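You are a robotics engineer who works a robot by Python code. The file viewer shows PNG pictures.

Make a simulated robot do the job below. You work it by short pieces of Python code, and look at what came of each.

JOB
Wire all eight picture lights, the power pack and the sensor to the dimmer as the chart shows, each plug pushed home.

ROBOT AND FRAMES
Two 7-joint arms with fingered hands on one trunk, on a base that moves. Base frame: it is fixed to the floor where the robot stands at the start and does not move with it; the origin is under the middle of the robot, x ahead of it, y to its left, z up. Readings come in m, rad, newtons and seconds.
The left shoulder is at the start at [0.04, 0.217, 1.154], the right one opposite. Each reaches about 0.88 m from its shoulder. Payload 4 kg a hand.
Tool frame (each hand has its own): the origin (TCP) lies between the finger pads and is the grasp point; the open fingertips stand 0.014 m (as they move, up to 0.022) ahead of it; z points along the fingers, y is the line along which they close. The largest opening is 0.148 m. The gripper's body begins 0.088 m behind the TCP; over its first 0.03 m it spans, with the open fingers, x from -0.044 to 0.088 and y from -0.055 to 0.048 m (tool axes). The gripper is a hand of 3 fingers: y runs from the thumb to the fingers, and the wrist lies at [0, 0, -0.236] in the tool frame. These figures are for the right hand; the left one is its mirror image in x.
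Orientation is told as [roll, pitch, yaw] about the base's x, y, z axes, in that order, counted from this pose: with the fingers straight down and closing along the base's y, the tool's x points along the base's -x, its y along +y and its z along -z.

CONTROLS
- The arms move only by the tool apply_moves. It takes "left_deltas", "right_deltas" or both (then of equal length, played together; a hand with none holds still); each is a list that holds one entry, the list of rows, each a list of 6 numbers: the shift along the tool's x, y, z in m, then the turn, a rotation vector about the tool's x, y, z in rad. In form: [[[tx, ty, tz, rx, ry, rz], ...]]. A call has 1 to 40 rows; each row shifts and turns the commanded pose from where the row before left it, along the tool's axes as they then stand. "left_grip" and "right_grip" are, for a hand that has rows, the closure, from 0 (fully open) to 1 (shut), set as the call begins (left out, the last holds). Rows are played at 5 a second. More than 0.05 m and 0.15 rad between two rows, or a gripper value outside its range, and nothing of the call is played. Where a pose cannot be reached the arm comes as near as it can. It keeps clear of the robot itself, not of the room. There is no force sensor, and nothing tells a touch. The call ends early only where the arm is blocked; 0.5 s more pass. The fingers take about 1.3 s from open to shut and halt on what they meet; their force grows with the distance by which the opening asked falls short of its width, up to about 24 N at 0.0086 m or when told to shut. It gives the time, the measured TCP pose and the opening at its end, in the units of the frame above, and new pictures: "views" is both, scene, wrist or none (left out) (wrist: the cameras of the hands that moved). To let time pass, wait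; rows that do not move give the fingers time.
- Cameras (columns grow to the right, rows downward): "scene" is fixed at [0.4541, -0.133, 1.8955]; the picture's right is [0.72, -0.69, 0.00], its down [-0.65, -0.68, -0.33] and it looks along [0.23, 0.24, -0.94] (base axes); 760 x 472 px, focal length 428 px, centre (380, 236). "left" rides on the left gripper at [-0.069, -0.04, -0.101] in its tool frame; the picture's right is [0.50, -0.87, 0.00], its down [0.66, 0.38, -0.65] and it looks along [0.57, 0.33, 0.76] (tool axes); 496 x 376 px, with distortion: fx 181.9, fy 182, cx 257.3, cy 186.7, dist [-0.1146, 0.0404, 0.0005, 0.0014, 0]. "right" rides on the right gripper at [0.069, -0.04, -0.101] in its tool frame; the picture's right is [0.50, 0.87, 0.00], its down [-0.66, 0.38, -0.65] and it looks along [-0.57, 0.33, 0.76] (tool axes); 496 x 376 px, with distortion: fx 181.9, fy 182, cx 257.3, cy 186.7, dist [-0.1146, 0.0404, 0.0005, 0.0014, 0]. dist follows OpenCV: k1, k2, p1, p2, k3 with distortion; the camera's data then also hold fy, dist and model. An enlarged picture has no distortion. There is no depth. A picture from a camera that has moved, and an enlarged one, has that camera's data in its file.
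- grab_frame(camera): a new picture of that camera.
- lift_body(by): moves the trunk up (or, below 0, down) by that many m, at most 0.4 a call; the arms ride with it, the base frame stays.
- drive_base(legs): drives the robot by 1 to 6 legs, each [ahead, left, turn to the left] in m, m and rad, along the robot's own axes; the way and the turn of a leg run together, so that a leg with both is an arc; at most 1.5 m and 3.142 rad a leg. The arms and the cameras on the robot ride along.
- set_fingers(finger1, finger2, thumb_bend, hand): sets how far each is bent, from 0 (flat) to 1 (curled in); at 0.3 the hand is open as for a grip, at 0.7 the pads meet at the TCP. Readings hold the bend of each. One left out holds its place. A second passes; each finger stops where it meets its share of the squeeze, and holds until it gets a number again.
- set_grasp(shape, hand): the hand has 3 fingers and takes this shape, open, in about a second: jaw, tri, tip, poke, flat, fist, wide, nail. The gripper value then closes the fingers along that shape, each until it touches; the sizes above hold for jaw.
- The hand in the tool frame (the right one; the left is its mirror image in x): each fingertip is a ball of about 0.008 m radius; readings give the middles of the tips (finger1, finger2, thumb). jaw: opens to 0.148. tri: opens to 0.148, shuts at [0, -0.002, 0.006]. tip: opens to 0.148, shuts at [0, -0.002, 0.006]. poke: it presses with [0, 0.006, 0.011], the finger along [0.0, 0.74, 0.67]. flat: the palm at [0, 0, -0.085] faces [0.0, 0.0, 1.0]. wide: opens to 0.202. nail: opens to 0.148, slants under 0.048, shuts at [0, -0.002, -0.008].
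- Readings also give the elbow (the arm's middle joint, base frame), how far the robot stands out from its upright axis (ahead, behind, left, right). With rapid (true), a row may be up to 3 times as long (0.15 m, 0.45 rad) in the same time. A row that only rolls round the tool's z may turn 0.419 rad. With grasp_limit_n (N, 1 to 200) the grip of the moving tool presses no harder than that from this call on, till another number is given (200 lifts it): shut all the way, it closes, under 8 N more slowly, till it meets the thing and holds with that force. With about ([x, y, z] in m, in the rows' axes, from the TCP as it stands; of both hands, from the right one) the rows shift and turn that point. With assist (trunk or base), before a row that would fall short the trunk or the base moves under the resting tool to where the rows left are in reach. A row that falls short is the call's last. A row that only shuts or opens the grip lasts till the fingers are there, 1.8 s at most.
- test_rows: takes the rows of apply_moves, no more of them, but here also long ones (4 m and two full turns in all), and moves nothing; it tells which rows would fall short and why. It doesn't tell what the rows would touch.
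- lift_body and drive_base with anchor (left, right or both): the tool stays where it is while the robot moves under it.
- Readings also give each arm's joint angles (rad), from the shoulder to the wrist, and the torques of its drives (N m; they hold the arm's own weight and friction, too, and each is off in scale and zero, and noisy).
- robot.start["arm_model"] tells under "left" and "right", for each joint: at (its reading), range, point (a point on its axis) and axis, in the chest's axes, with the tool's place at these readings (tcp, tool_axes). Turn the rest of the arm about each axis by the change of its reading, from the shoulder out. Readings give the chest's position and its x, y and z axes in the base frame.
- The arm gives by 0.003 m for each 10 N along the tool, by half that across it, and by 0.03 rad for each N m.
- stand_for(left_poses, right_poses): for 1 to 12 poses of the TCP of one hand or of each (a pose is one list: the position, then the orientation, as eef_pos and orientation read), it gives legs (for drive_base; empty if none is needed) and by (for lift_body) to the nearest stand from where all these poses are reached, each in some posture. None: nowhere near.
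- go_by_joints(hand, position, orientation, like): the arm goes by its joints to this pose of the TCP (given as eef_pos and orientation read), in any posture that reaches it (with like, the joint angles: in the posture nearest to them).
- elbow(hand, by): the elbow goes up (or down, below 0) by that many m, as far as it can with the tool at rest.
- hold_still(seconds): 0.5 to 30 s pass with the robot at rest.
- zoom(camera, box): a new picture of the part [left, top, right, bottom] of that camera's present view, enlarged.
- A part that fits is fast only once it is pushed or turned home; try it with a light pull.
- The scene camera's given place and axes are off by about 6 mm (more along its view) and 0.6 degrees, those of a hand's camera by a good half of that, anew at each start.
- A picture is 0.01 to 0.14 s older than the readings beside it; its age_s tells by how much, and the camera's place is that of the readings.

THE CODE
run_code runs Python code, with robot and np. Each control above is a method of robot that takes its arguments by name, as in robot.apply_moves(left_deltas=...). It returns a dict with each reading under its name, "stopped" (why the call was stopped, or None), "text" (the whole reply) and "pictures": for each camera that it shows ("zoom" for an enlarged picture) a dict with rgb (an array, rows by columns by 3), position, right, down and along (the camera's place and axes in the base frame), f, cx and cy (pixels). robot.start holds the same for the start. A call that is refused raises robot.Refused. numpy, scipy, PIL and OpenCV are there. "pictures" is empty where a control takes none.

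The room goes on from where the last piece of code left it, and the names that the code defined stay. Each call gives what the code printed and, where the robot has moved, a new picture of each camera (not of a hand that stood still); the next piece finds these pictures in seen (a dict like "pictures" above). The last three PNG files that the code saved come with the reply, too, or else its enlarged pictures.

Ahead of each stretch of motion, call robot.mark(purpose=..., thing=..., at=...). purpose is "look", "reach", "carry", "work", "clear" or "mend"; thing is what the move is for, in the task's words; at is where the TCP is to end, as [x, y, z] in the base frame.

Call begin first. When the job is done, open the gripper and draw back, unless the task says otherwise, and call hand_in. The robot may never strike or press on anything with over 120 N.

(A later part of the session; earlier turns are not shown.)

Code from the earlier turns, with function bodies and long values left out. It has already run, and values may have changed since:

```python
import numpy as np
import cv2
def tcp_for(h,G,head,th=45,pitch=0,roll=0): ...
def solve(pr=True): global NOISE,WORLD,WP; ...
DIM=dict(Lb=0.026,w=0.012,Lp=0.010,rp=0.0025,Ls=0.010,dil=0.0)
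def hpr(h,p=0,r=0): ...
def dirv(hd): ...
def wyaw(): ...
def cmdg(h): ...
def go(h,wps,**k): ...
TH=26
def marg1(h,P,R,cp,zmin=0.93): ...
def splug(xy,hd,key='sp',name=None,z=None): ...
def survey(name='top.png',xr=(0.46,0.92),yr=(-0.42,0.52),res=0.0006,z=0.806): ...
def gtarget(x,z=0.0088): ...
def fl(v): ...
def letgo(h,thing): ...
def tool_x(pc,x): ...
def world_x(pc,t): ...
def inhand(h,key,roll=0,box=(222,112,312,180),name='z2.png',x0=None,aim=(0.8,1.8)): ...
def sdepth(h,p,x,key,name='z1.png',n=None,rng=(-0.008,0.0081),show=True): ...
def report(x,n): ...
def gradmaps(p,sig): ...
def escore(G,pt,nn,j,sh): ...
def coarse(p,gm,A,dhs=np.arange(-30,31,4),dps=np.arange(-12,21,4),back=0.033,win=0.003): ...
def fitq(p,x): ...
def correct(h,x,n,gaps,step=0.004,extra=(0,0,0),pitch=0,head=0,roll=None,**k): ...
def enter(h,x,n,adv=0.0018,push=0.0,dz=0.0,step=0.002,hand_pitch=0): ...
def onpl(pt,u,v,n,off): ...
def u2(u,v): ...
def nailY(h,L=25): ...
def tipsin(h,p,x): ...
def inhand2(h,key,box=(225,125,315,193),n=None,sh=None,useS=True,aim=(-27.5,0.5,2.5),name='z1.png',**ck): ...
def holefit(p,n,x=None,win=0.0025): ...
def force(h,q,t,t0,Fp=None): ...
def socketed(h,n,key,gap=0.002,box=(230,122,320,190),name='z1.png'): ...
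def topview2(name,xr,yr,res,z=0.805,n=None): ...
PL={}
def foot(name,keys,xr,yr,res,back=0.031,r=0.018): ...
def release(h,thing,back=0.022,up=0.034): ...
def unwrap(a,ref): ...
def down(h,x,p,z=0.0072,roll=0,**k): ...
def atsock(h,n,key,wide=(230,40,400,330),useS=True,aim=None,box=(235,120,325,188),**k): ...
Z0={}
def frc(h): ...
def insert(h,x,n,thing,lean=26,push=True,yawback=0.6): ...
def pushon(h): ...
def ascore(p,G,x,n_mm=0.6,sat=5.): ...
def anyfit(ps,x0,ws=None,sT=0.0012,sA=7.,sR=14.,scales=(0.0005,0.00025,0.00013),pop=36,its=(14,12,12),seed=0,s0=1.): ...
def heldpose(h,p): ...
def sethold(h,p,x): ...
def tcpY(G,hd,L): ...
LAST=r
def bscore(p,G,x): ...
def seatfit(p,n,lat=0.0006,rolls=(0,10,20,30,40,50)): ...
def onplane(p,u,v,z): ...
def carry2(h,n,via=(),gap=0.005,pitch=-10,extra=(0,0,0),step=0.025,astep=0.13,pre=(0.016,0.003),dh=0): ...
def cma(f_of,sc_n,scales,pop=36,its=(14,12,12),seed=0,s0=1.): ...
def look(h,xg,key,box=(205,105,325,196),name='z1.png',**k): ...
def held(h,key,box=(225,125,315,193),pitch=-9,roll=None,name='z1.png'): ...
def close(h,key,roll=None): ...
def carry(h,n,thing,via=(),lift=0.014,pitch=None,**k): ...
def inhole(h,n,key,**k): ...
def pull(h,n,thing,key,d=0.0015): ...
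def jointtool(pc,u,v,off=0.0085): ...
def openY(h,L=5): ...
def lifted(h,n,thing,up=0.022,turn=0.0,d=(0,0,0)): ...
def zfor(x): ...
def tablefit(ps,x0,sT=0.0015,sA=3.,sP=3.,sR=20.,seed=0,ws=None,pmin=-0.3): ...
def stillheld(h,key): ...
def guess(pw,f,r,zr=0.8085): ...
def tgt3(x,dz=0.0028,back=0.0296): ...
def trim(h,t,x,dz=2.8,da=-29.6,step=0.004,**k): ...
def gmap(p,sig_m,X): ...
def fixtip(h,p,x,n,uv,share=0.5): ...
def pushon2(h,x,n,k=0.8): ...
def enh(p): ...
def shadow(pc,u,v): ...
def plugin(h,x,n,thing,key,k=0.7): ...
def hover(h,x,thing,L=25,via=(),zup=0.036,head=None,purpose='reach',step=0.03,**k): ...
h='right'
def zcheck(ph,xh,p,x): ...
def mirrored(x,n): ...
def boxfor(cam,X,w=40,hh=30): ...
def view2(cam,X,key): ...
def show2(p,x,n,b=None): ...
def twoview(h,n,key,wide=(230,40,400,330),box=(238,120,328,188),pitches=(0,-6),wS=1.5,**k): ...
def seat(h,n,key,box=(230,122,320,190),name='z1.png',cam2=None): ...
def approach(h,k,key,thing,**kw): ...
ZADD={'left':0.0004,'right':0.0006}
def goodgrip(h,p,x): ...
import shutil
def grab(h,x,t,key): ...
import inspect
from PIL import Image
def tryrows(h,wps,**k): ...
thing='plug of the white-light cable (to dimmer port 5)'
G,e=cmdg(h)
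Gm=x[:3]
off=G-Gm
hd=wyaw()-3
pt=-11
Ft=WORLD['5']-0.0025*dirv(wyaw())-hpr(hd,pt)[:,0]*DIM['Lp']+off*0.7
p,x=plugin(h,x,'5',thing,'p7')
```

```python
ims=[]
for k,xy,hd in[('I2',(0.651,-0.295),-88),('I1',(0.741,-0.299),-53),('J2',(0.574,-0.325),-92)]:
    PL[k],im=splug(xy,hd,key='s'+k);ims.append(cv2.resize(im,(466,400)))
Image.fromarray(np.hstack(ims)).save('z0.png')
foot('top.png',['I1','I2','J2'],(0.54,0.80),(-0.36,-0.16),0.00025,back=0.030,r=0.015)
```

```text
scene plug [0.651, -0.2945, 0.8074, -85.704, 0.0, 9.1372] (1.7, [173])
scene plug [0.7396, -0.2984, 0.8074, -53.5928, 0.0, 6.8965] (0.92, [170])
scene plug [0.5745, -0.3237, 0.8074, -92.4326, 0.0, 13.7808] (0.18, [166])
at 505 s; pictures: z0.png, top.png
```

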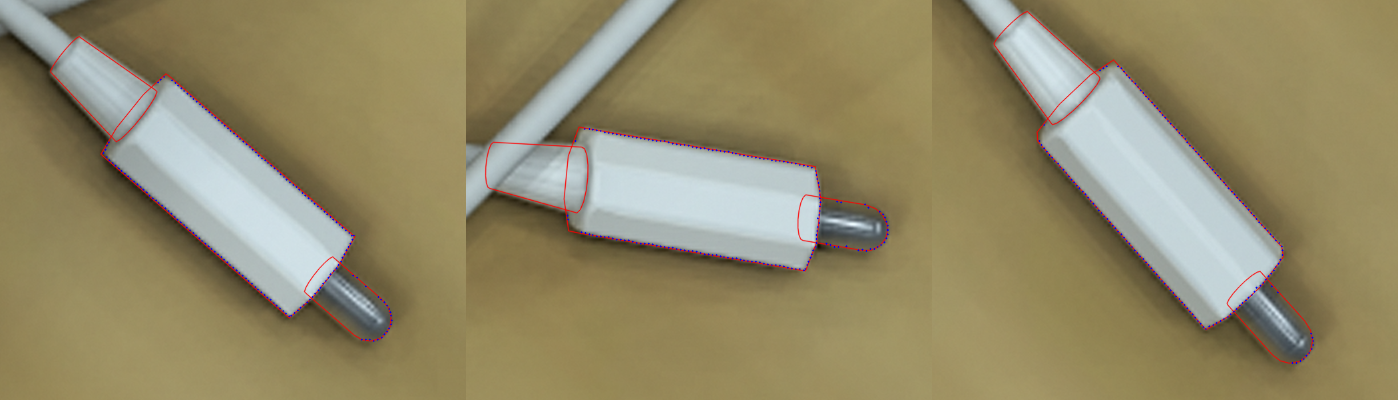

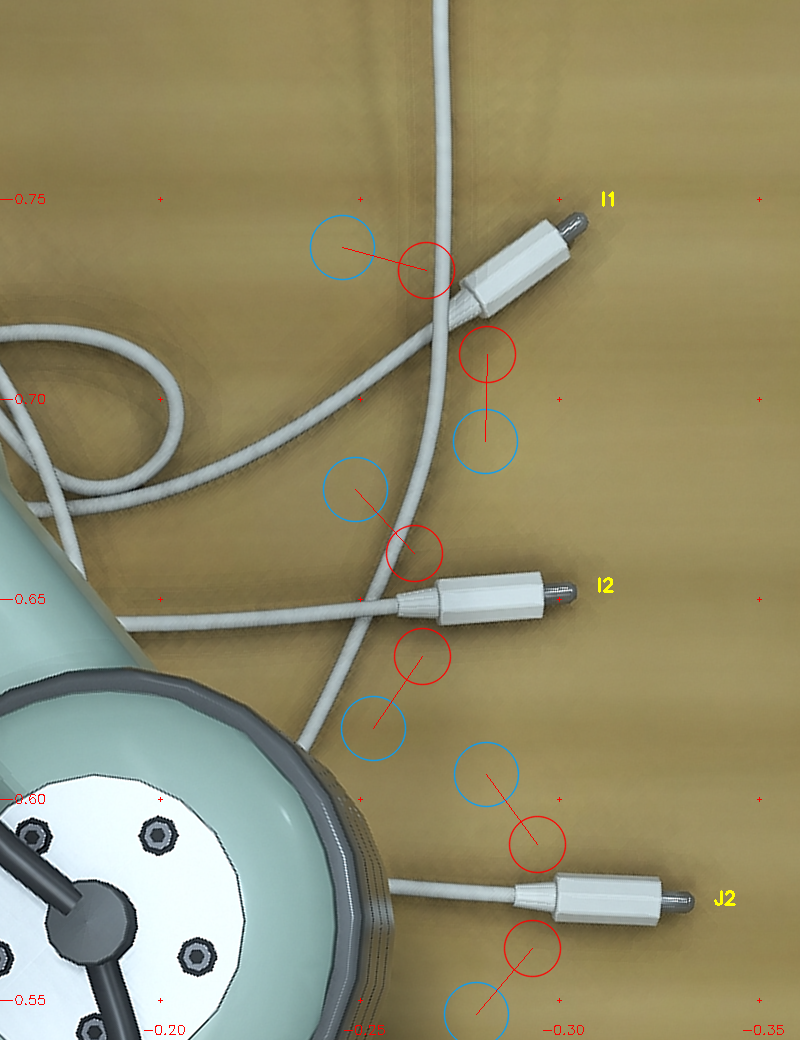

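```python
release(h,thing)
thing='plug of the teal-light cable (to dimmer port 6)'
r=hover(h,PL['I2'],thing,L=21,via=[(np.array([0.735,-0.03,0.895]),-20,0,0,0.03),(np.array([0.668,-0.17,0.885]),-62,0,0,0.035)])
p,x=look(h,PL['I2'],'q1a',name='z0.png',sT=0.002);tipsin(h,p,x)
im=seat(None,'5','q1s',name='z2.png')
r=down(h,x,p,z=zfor(x)+ZADD[h]+0.0003,roll=4.5);p,x=look(h,x,'q1b',box=(215,115,325,198));t=tipsin(h,p,x)
```

```text
bend [0.64, 0.65, 1.0] r [0.018 0.018 0.027] z [ 0.005  0.005 -0.041] pair dist 0.0517
t 510.4 right stop None G [ 0.647 -0.261  0.847] hpr [-85.5  -0.1   0. ] meas-cmd mm [-1.2 -0.4  0.8] [ 0.23 -0.14  0.  ] q [ 1.8   0.63 -1.9   1.72 -2.31  2.05  1.86] tq [21.  -0.7  5.9 -2.1 -0.5  0.3 -0.2]
bend [0.71, 0.71, 0.99] r [0.015 0.015 0.025] z [-0.008 -0.009 -0.036] pair dist 0.0359
elbow [0.4741, -0.408, 1.1149]
hand plug [0.6499, -0.2968, 0.8074, -86.1016, -0.3, 16.9138] [[211], [211]] vs guess [-1.  -2.3  0.  -0.4 -0.3  0. ]
tips in plug frame [[-35.0, -13.1, 38.7], [-35.9, 12.5, 38.6]]
scene gap 0.25 127 98
t 513.0 right stop None G [ 0.649 -0.267  0.812] hpr [-85.9  -0.1   4.3] meas-cmd mm [1.  0.4 0.5] [ 0.32 -0.3  -0.2 ] q [ 1.72  0.67 -1.88  1.78 -2.4   1.97  1.99] tq [20.3  0.1  6.2 -1.2 -0.6  0.1 -0.1]
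force [ 0.5 -0.1 -1.4] [[0.0132, 0.0071, -0.0083], [-0.0124, 0.0077, -0.0085]]
hand plug [0.6504, -0.2968, 0.8074, -86.2306, -0.3, 26.2505] [[218], [218]] vs guess [ 0.4 -0.   0.  -0.1  0.   0. ]
tips in plug frame [[-29.5, -12.1, 3.1], [-30.2, 13.4, 5.0]]
at 513 s; pictures: scene, right, z0.png, z2.png, z1.png
```

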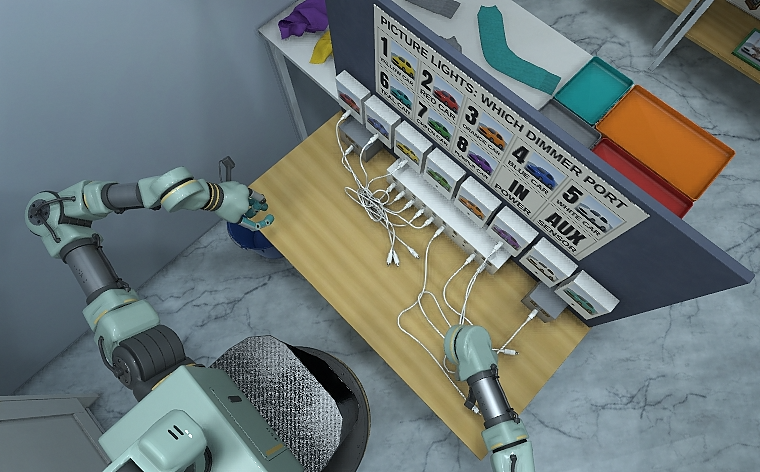

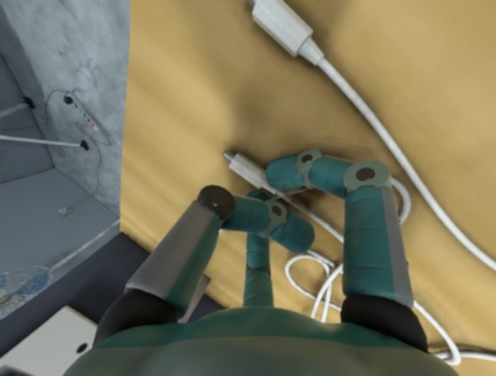

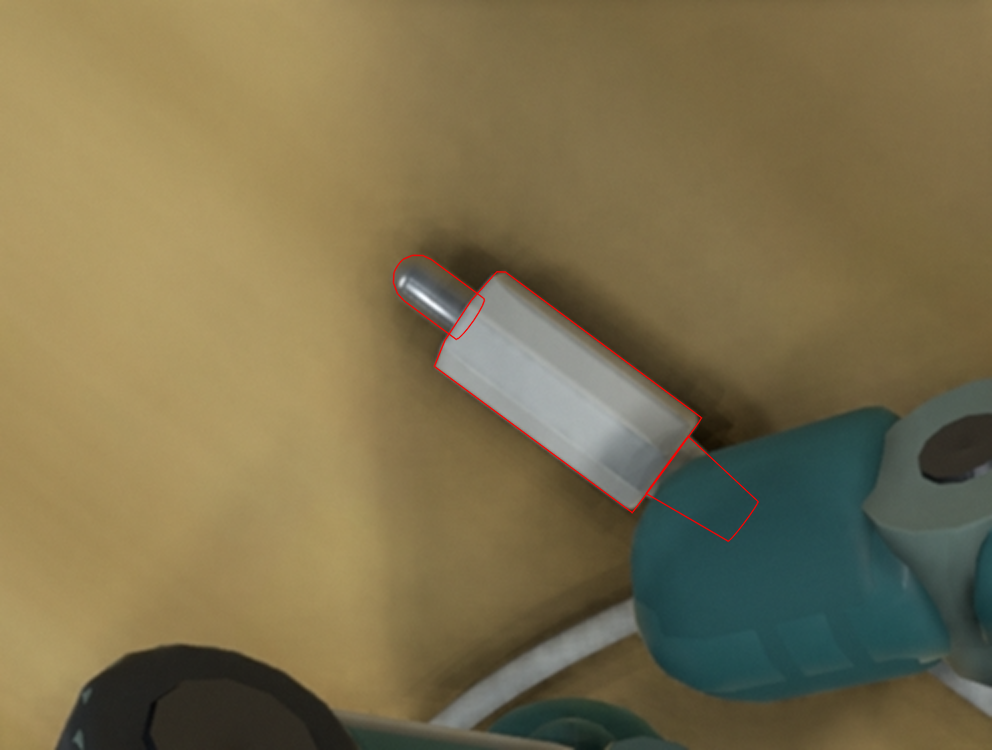

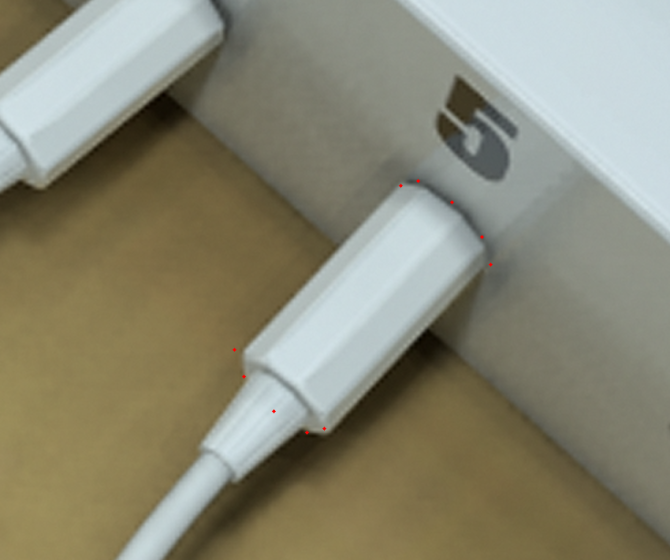

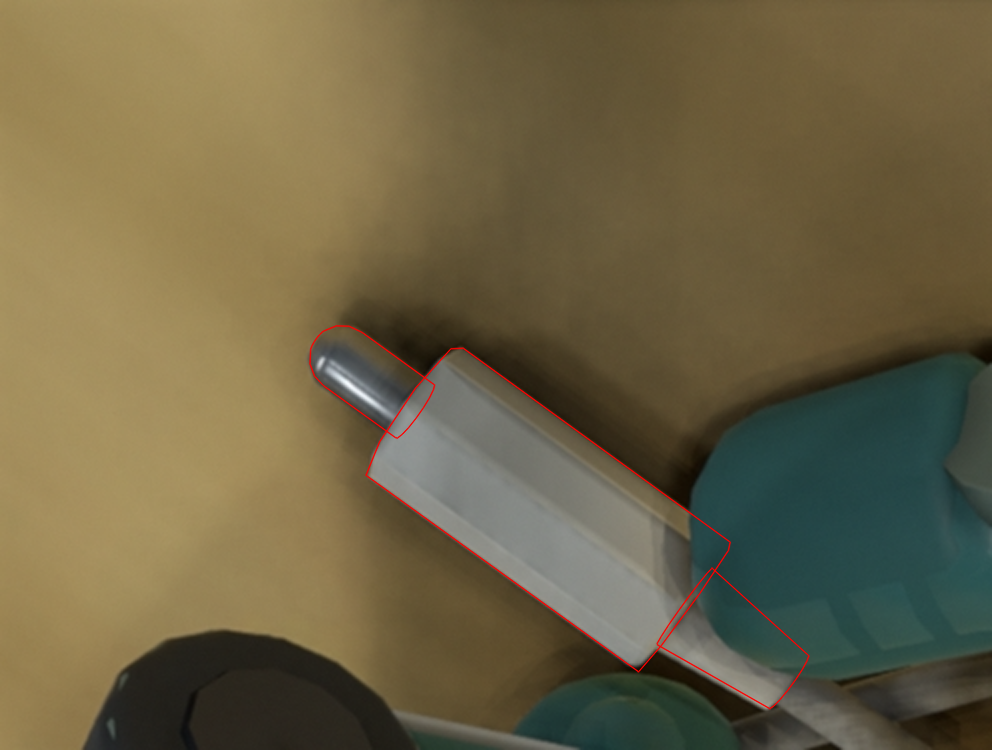

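```python
G,e=cmdg(h);r=go(h,[(G+hpr(x[3])@np.array([0,-0.0004,-0.0007]),*e,0.004)])
p,x=look(h,x,'q2c',box=(215,115,325,198),name=None);t=tipsin(h,p,x)
if 2.2<t[:,2].mean()<4.1:
    p,x=close(h,'q2d',roll=x[5]);shutil.move('z1.png','z0.png');ok=goodgrip(h,p,x);print(x,cmdg(h))
topview2('top.png',(0.54,0.88),(-0.36,0.12),0.00045)
```

```text
t 513.6 right stop None G [ 0.647 -0.267  0.811] hpr [-85.9  -0.1   4.4] meas-cmd mm [-1.2  0.1  0.4] [ 0.32 -0.3  -0.09] q [ 1.72  0.67 -1.88  1.79 -2.4   1.97  1.99] tq [19.9  0.7  6.2 -1.  -0.5  0.2 -0.2]
hand plug [0.6496, -0.2967, 0.8074, -86.6825, -0.3, 23.5572] [[216], [216]] vs guess [-0.7  0.1  0.  -0.5  0.  -0. ]
tips in plug frame [[-29.8, -13.7, 2.8], [-30.7, 11.8, 4.8]]
bend [0.75, 0.75, 1.0] r [0.009 0.01  0.028] z [-0.011 -0.01  -0.041] pair dist 0.0399
[[0.0081, 0.0026, -0.0109], [-0.0093, 0.0031, -0.0104]] tip distance 17.4
score [[208], [208]] slide 0.2 in hand: yaw,pitch [  3.4 -16.8] tips [[-31.3, -10.9, 4.0], [-30.8, 6.5, 4.6]]
good grip True
[  0.653  -0.301   0.82  -83.913 -17.169  18.431] (array([ 0.654, -0.301,  0.819]), array([-84.21 , -16.899,   4.704]))
at 515 s; pictures: scene, z0.png, top.png
```

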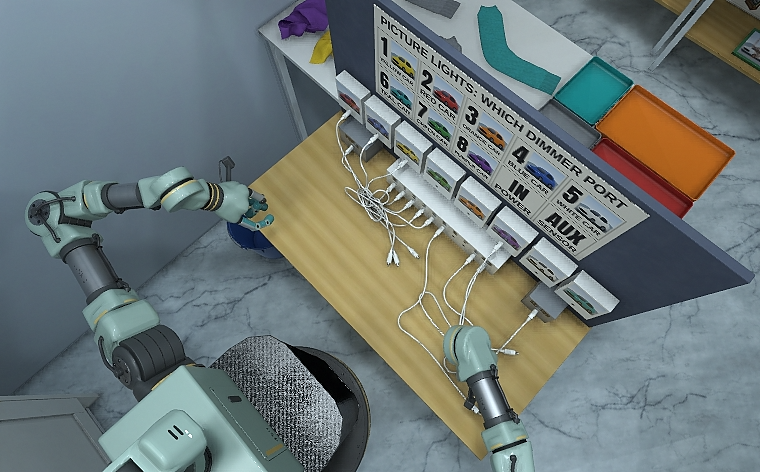

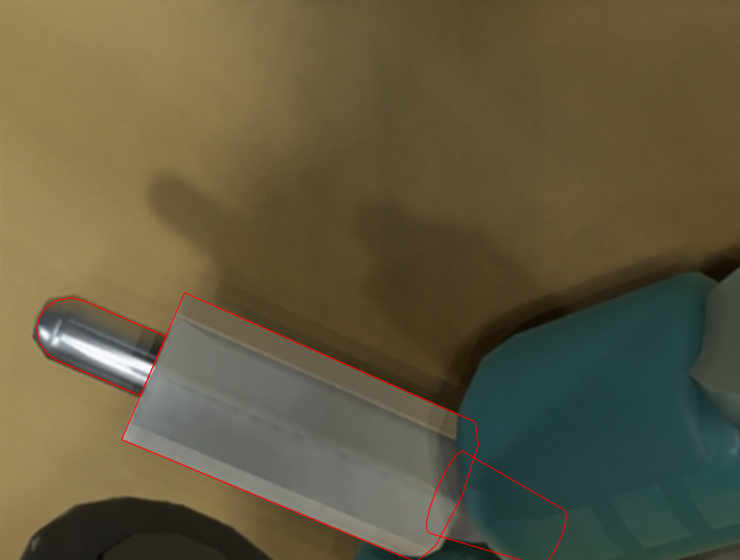

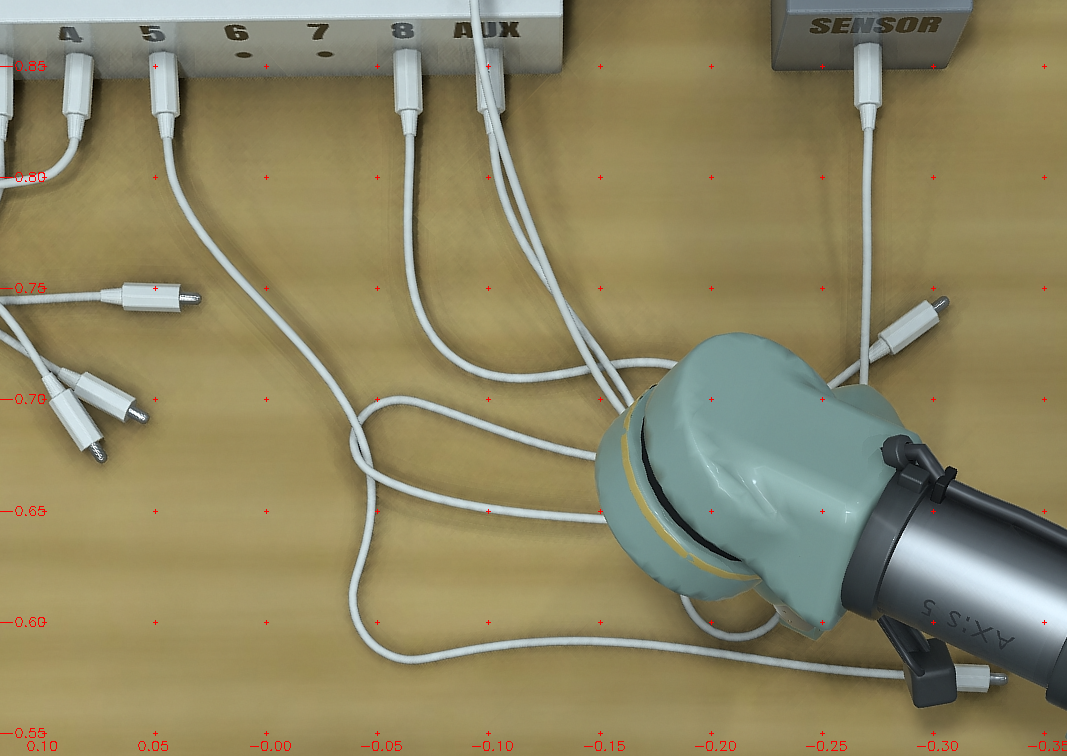

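```python
def stage(h,x,n,key,pt=None,hd=None,gap=0.002):
    """last short step: pin to just before the hole, then look again"""
    G,e=cmdg(h);off=G-x[:3];pt=e[1] if pt is None else pt;hd=e[0] if hd is None else hd
    u=hpr(x[3]+hd-e[0],x[4]+pt-e[1])[:,0];Ft=WORLD[n]-gap*dirv(wyaw())-u*DIM['Lp']+off*0.85
    go(h,[(Ft,hd,pt,0,0.004)],astep=0.05);return twoview(h,n,key,pitches=(0,-5))
r=carry(h,'6',thing,via=[((0.688,-0.225,0.875),-55),((0.72,-0.12,0.893),-20),((0.775,-0.015,0.872),3)],gap=0.006,pitch=-13,pre=(0.014,0.005),dh=2)
frc(h)
p,x=twoview(h,'6','q3',pitches=(0,-6))
```

```text
t 518.9 right stop None G [0.831 0.007 0.826] hpr [  3.  -13.1  -0.1] meas-cmd mm [ 0.3  2.  -1.2] [ 0.38 -0.07 -0.06] q [ 1.64  0.01 -1.79  0.92 -2.07  1.49  0.51] tq [24.7  1.2  4.8 -1.5 -0.7 -0.3 -0.1]
[[0.008, 0.0027, -0.0097], [-0.0083, 0.0051, -0.0106]] tip distance 16.5 elbow [0.5341, -0.1935, 1.0716]
force [ 1.1 -0.5  3.2]
locate [ 0.3 -0.1  0.2] hole [-0.  -0.3 -0.2] 575 left hole [-0.9  1.  -0.9] 544
 mono [201] -16.6 slide -0.8 both [198, 171] 452 mid [-31.3  -1.5   4.3] tip-socket [-7.4  0.   0.9] F-socket [-16.3  -0.5  -1.8] head,pitch 3.6 -17.2
 mono [202] -17.9 slide 0.4 both [199, 171] 453 mid [-31.3  -1.6   4.4] tip-socket [-7.4 -0.   1. ] F-socket [-16.3  -0.6  -1.8] head,pitch 3.4 -17.3
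in hand: yaw,pitch [  4.5 -21.1] tips [[-30.7, -9.8, 4.1], [-31.9, 6.7, 4.6]]
tip-socket [-7.4 -0.   1. ] F-socket [-16.3  -0.6  -1.8] head,pitch 3.4 -17.3
at 519 s; pictures: scene, right, z1.png
```

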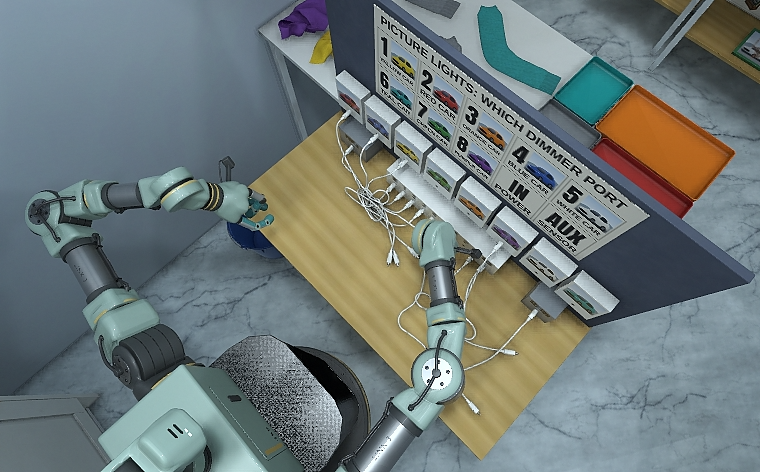

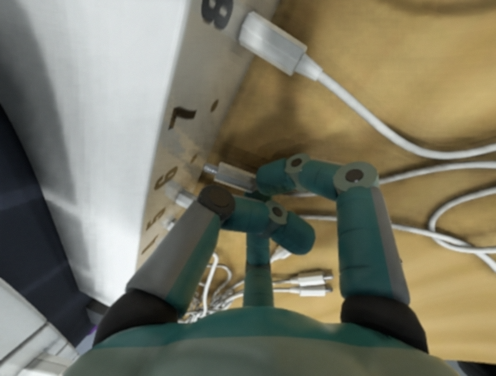

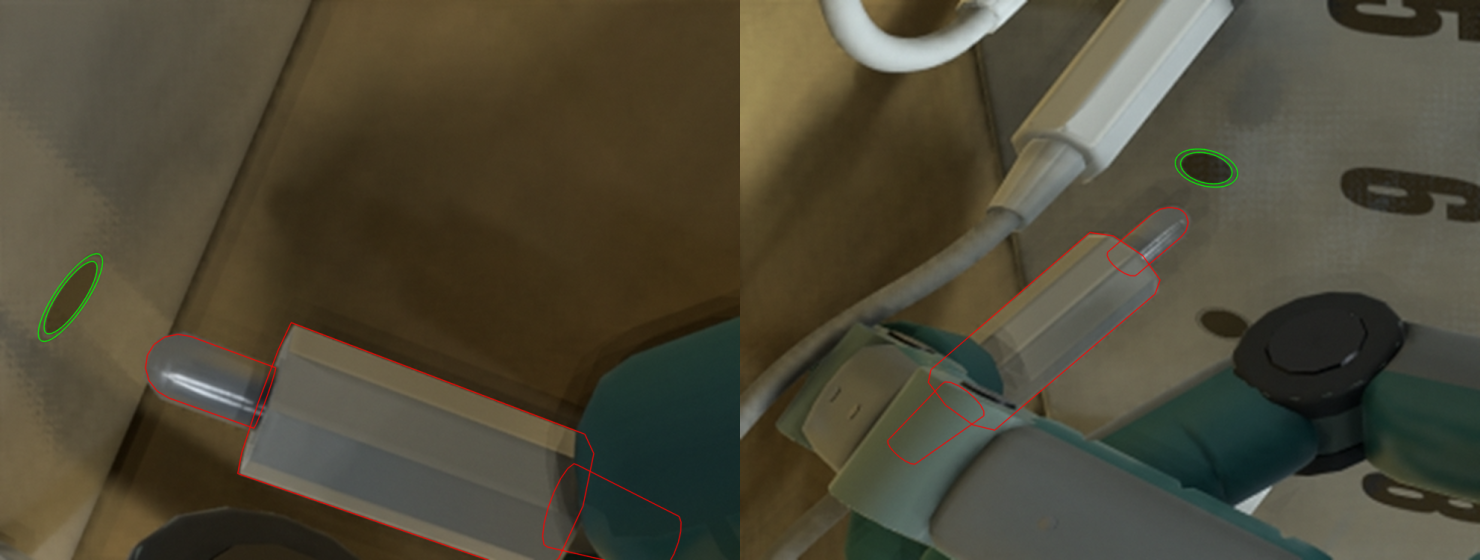

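```python
def enter(h,x,n,thing,key,depth=0.004,dp=0):
    G,e=cmdg(h);off=G-x[:3];a=dirv(wyaw());u=hpr(x[3],x[4]+dp)[:,0];Z0[h]=np.array(LAST[h+'_joint torques'])
    Ft=WORLD[n]+a*(depth-0.0024)-u*0.0068+off;robot.mark(purpose='work',thing=thing,at=fl(tcp_for(h,Ft,e[0],TH,e[1]+dp)[0]))
    s=(Ft-G)@a;w=[(Ft-a*min(depth+0.001,s-0.0005),e[0],e[1]+dp,e[2],0.003)] if s>0.004 else []
    go(h,w+[(Ft,e[0],e[1]+dp,e[2],0.0022)],astep=0.05);frc(h);return twoview(h,n,key,pitches=(0,),sA=6)
src=inspect.getsource(insert).replace('def insert(h,x,n,thing,lean=26,push=True,yawback=0.6):','def insert(h,x,n,thing,lean=26,push=True,yawback=0.6):').replace("    INS[h]=(T2,R2,tl)\n","    if d1@a<0.0008:wps=wps[2:]\n    INS[h]=(T2,R2,tl)\n")
exec(src)
p,x=enter(h,x,'6',thing,'q4',dp=4)
```

```text
t 520.0 right stop None G [0.841 0.007 0.828] hpr [  4.  -13.4  -0.1] meas-cmd mm [ 0.3  1.4 -1. ] [ 0.27 -0.16 -0.16] q [ 1.62 -0.08 -1.79  0.67 -1.99  1.56  0.31] tq [26.3  1.2  4.3 -2.9 -0.8 -0.9 -0.2]
force [2.6 0.6 0.9]
locate [0. 0. 0.] hole [-0.1 -0.2 -0.1] 145 left hole [-0.9  1.  -0.9] 128
 mono [192] -13.4 slide 0.8 both [190, 189] 469 mid [-30.9  -1.4   5.4] tip-socket [ 1.9 -0.1  0. ] F-socket [-7.2 -0.6 -2. ] head,pitch 3.4 -12.8
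in hand: yaw,pitch [  4.7 -20.4] tips [[-31.2, -9.8, 5.6], [-30.6, 7.1, 5.2]]
tip-socket [ 1.9 -0.1  0. ] F-socket [-7.2 -0.6 -2. ] head,pitch 3.4 -12.8
at 520 s; pictures: scene, right, z1.png
```

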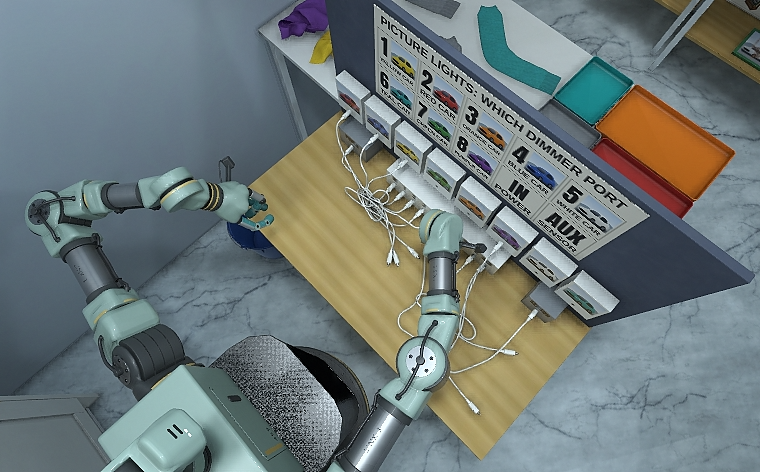

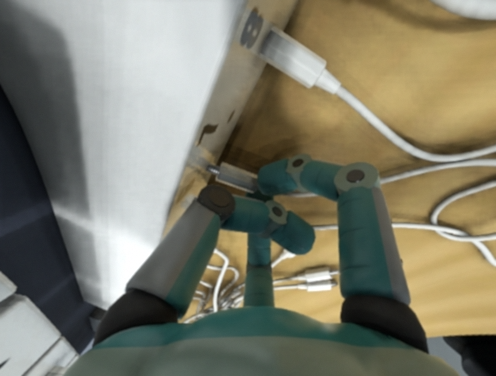

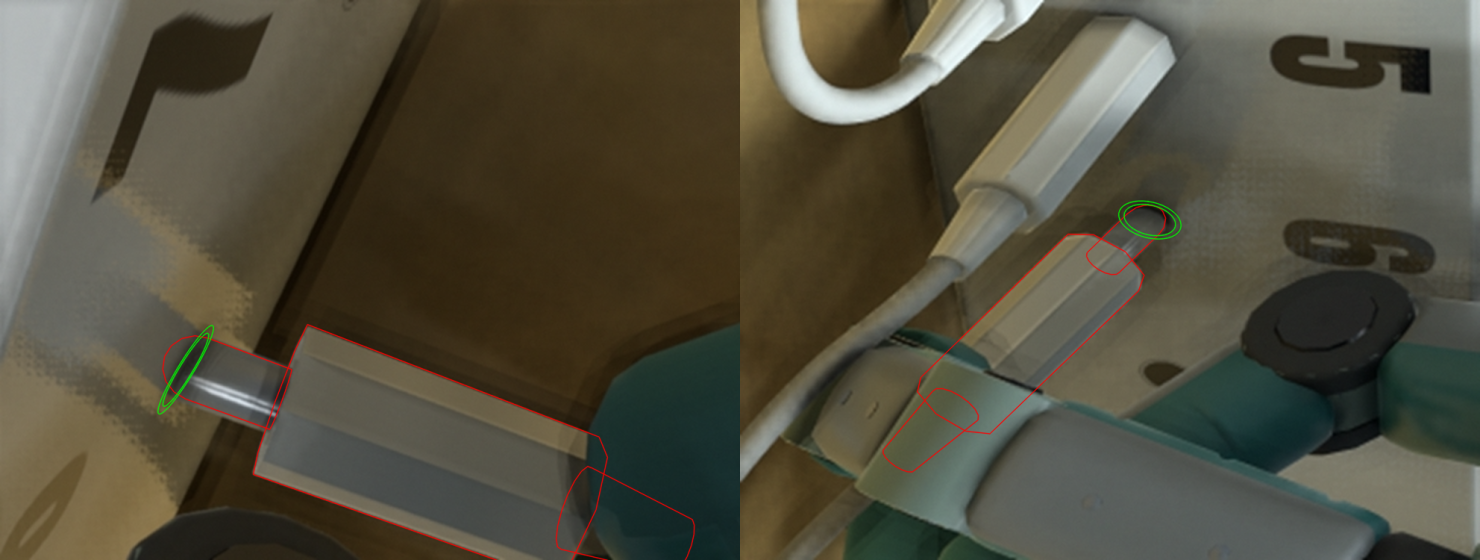

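```python
p,x=plugin(h,x,'6',thing,'q5')
```

```text
lean now 13.3 hand heading -1.0
t 521.9 None tcp [0.818 0.004 0.825] meas-cmd [-1.8 -0.  -3.4] tq [28.2  1.2  6.4 -2.7 -1.6 -1.4 -0.2]
[[0.0081, 0.0067, -0.0089], [-0.0074, 0.0088, -0.0098]]
force [1.5 0.9 4.1]
locate [ 0.4 -0.1 -0.6] hole [-0.1 -0.3 -0.2] 287 left hole [-1.   1.  -0.9] 311
 mono [196] -5.4 slide -2.0 both [194, 185] 471 mid [-33.4  -1.2   4.2] tip-socket [ 2.9 -0.1  0. ] F-socket [-6.3 -0.4 -1. ] head,pitch 2.2 -6.5
in hand: yaw,pitch [ 4.4 -1.6] tips [[-32.8, -9.0, 4.2], [-33.9, 6.6, 4.1]]
tip-socket [ 2.9 -0.1  0. ] F-socket [-6.3 -0.4 -1. ] head,pitch 2.2 -6.5
on the axis by a slide of 0.1 tip [ 3. -0. -0.]
tail error [-0.   1.5  4.3]
t 523.6 None tcp [0.828 0.005 0.832] meas-cmd [-8.4  0.3 -3. ] tq [29.9  2.9  6.6 -5.9 -3.4 -4.2 -0.4]
[[0.009, 0.0108, -0.0076], [-0.0072, 0.0129, -0.0093]]
force [17.7  4.9  1. ]
hand gap -0.5 149 122  left gap -0.75 129 102
at 524 s; pictures: scene, right, z0.png, z1.png
```

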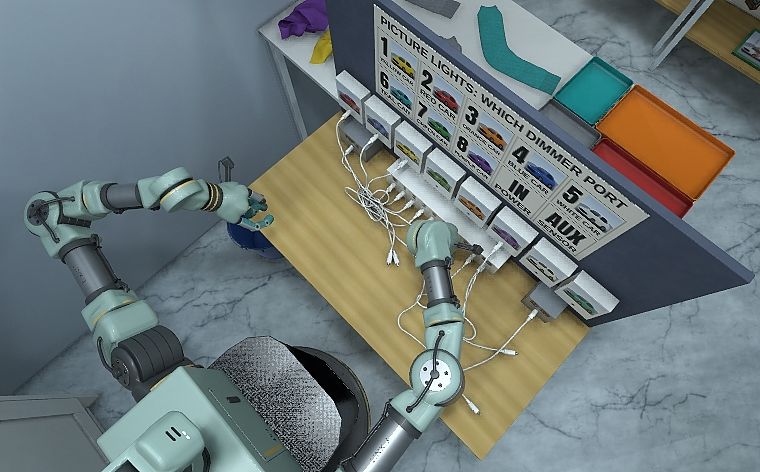

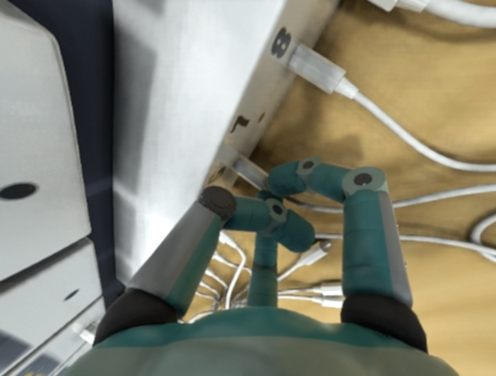

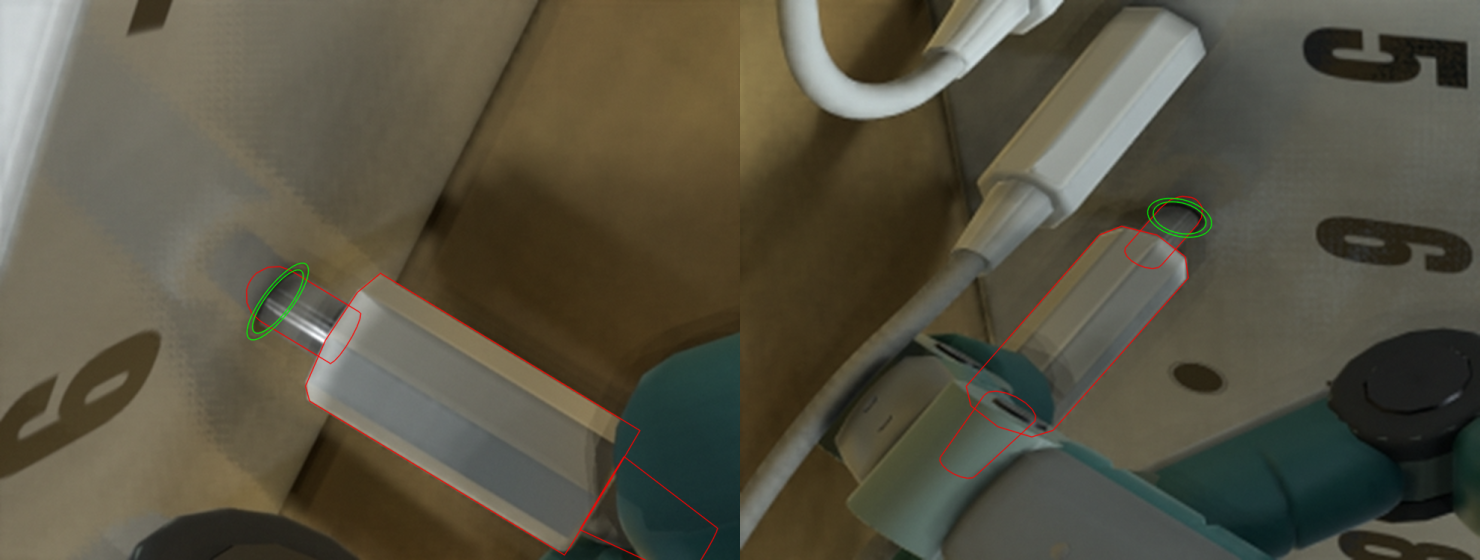

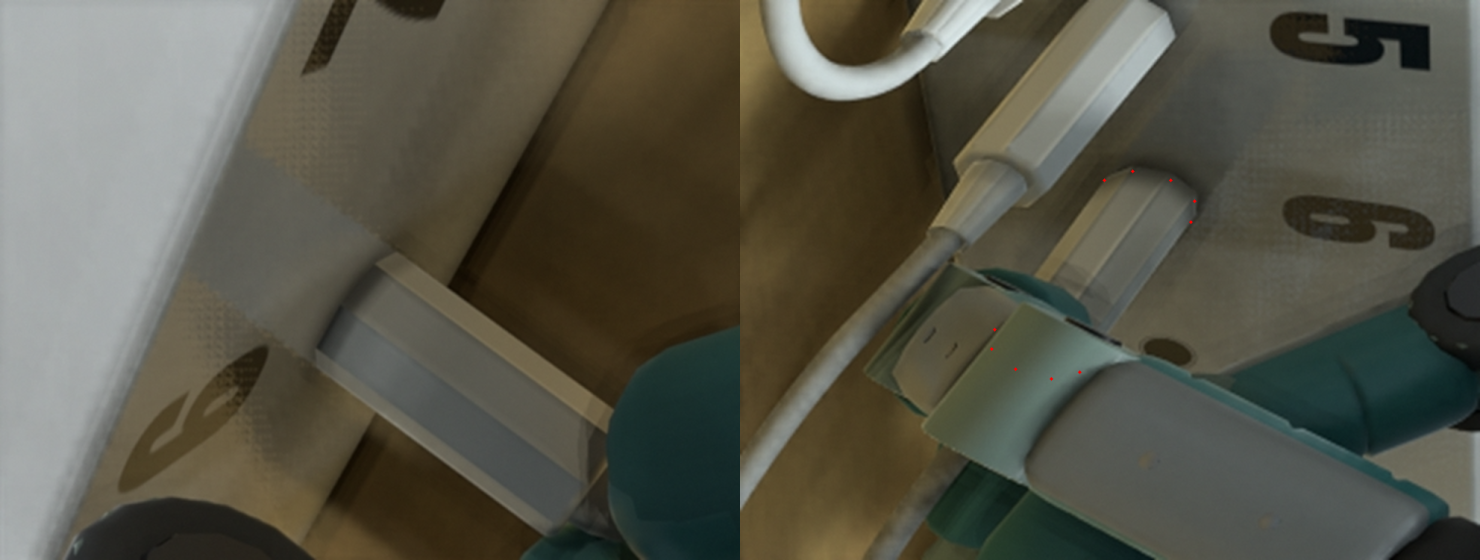

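```python
im=pull(h,'6',thing,'q6')
PL['I1'],im=splug(PL['I1'][:2],PL['I1'][3],key='sI1')
foot('top.png',['I1'],(0.62,0.86),(-0.36,-0.12),0.00025,back=0.030,r=0.015)
b=view2('left',PL['I1'][:3],'q6l');Image.fromarray(b['rgb']).save('z0.png')
```

```text
t 524.5 None tcp [0.822 0.006 0.828] meas-cmd [ 0.7  1.  -2.1] tq [26.4  0.6  6.2 -0.8 -0.6 -0.3 -0.2]
force [-5.4 -0.2  4. ]
hand gap 0.25 155 124  left gap -1.0 147 106
scene plug [0.7388, -0.2987, 0.8074, -53.7523, 0.0, 11.8948] (0.57, [170])
at 524 s; pictures: scene, right, z1.png, top.png, z0.png
```

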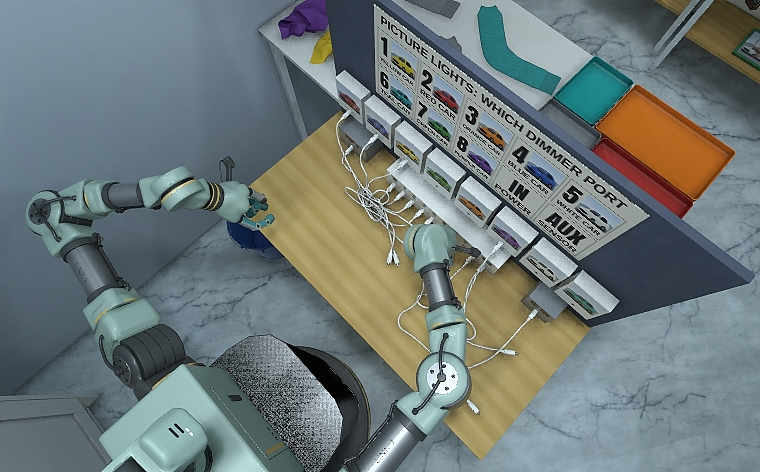

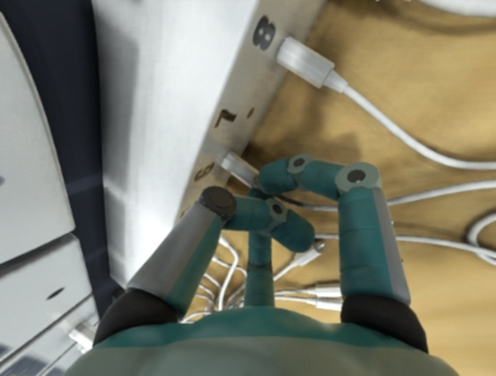

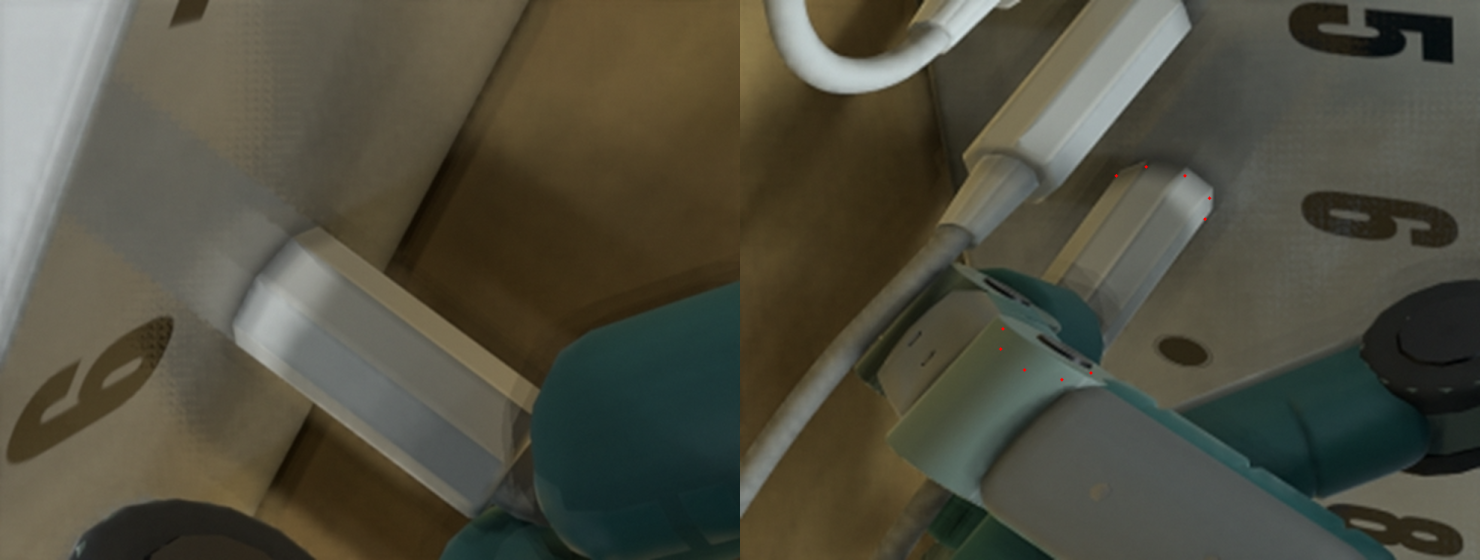

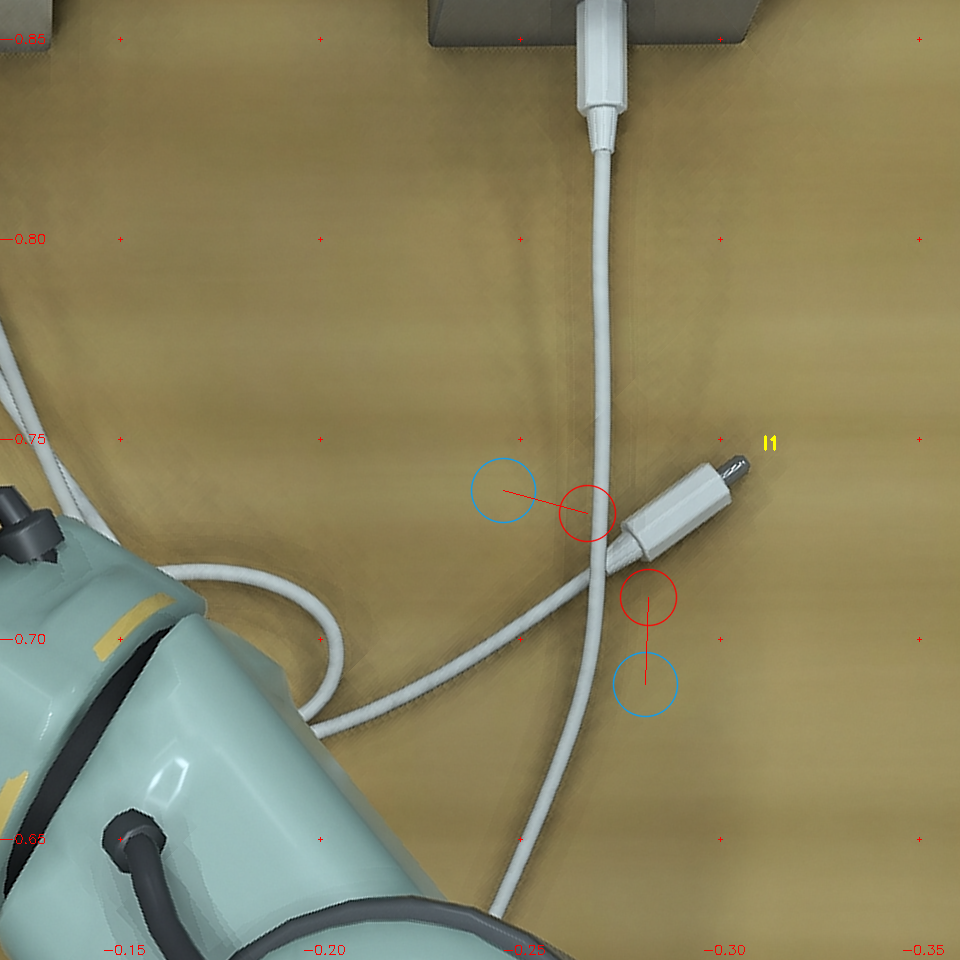

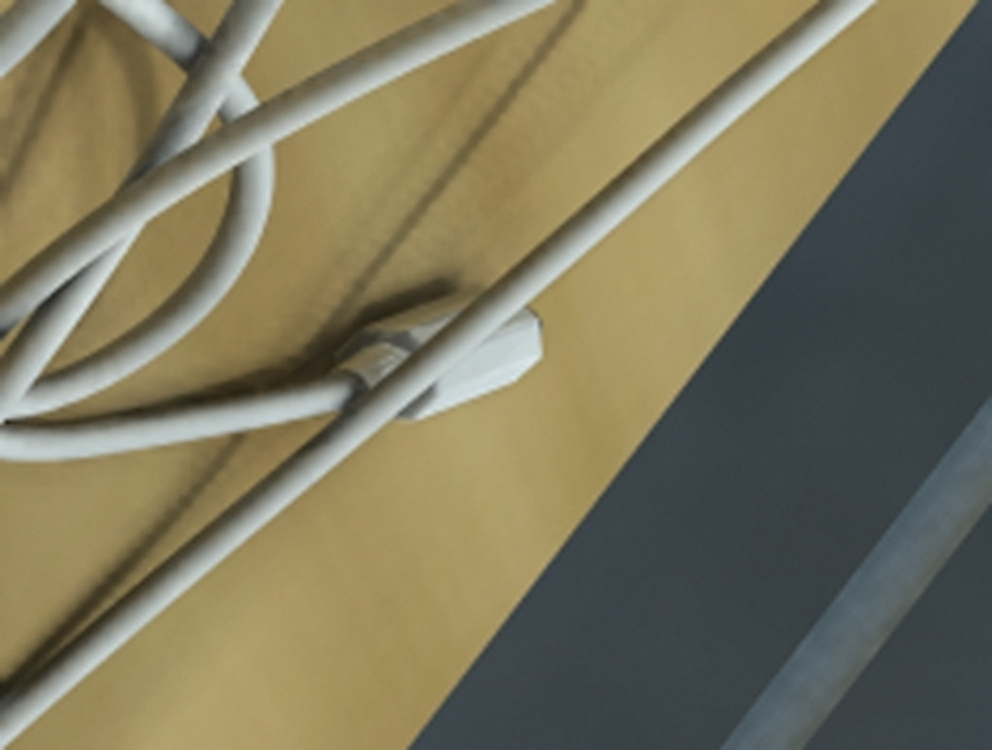

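```python
release(h,thing)
thing='plug of the port-6 cable (to the teal car light)'
r=hover(h,PL['I1'],thing,L=25,via=[(np.array([0.735,-0.055,0.895]),-18,0,0,0.03),(np.array([0.70,-0.17,0.895]),-40,0,0,0.035)],zup=0.04)
p,x=look(h,PL['I1'],'r1a',name='z0.png',sT=0.002);tipsin(h,p,x)
im=seat(None,'6','r1s',name='z2.png')
topview2('top.png',(0.54,0.88),(-0.36,0.12),0.00045)
```

```text
bend [0.65, 0.67, 1.0] r [0.019 0.016 0.027] z [ 0.006  0.002 -0.041] pair dist 0.0526
t 529.9 right stop None G [ 0.719 -0.272  0.848] hpr [-53.7  -0.3  -0.1] meas-cmd mm [-0.1 -1.  -1.9] [ 0.08 -0.32 -0.06] q [ 1.82  0.61 -1.96  1.61 -2.34  1.77  1.4 ] tq [22.1 -0.6  6.  -1.7 -0.8  0.1 -0.1]
bend [0.72, 0.71, 1.0] r [0.015 0.015 0.027] z [-0.007 -0.008 -0.039] pair dist 0.0395
elbow [0.4794, -0.399, 1.1238]
hand plug [0.7369, -0.3001, 0.8074, -55.0299, -0.3, 18.966] [[184], [184]] vs guess [-2.  -1.4  0.  -1.3 -0.3  0. ]
tips in plug frame [[-32.1, -12.0, 39.1], [-33.4, 13.9, 39.7]]
scene gap 0.0 171 141
at 531 s; pictures: scene, right, z0.png, z2.png, top.png
```

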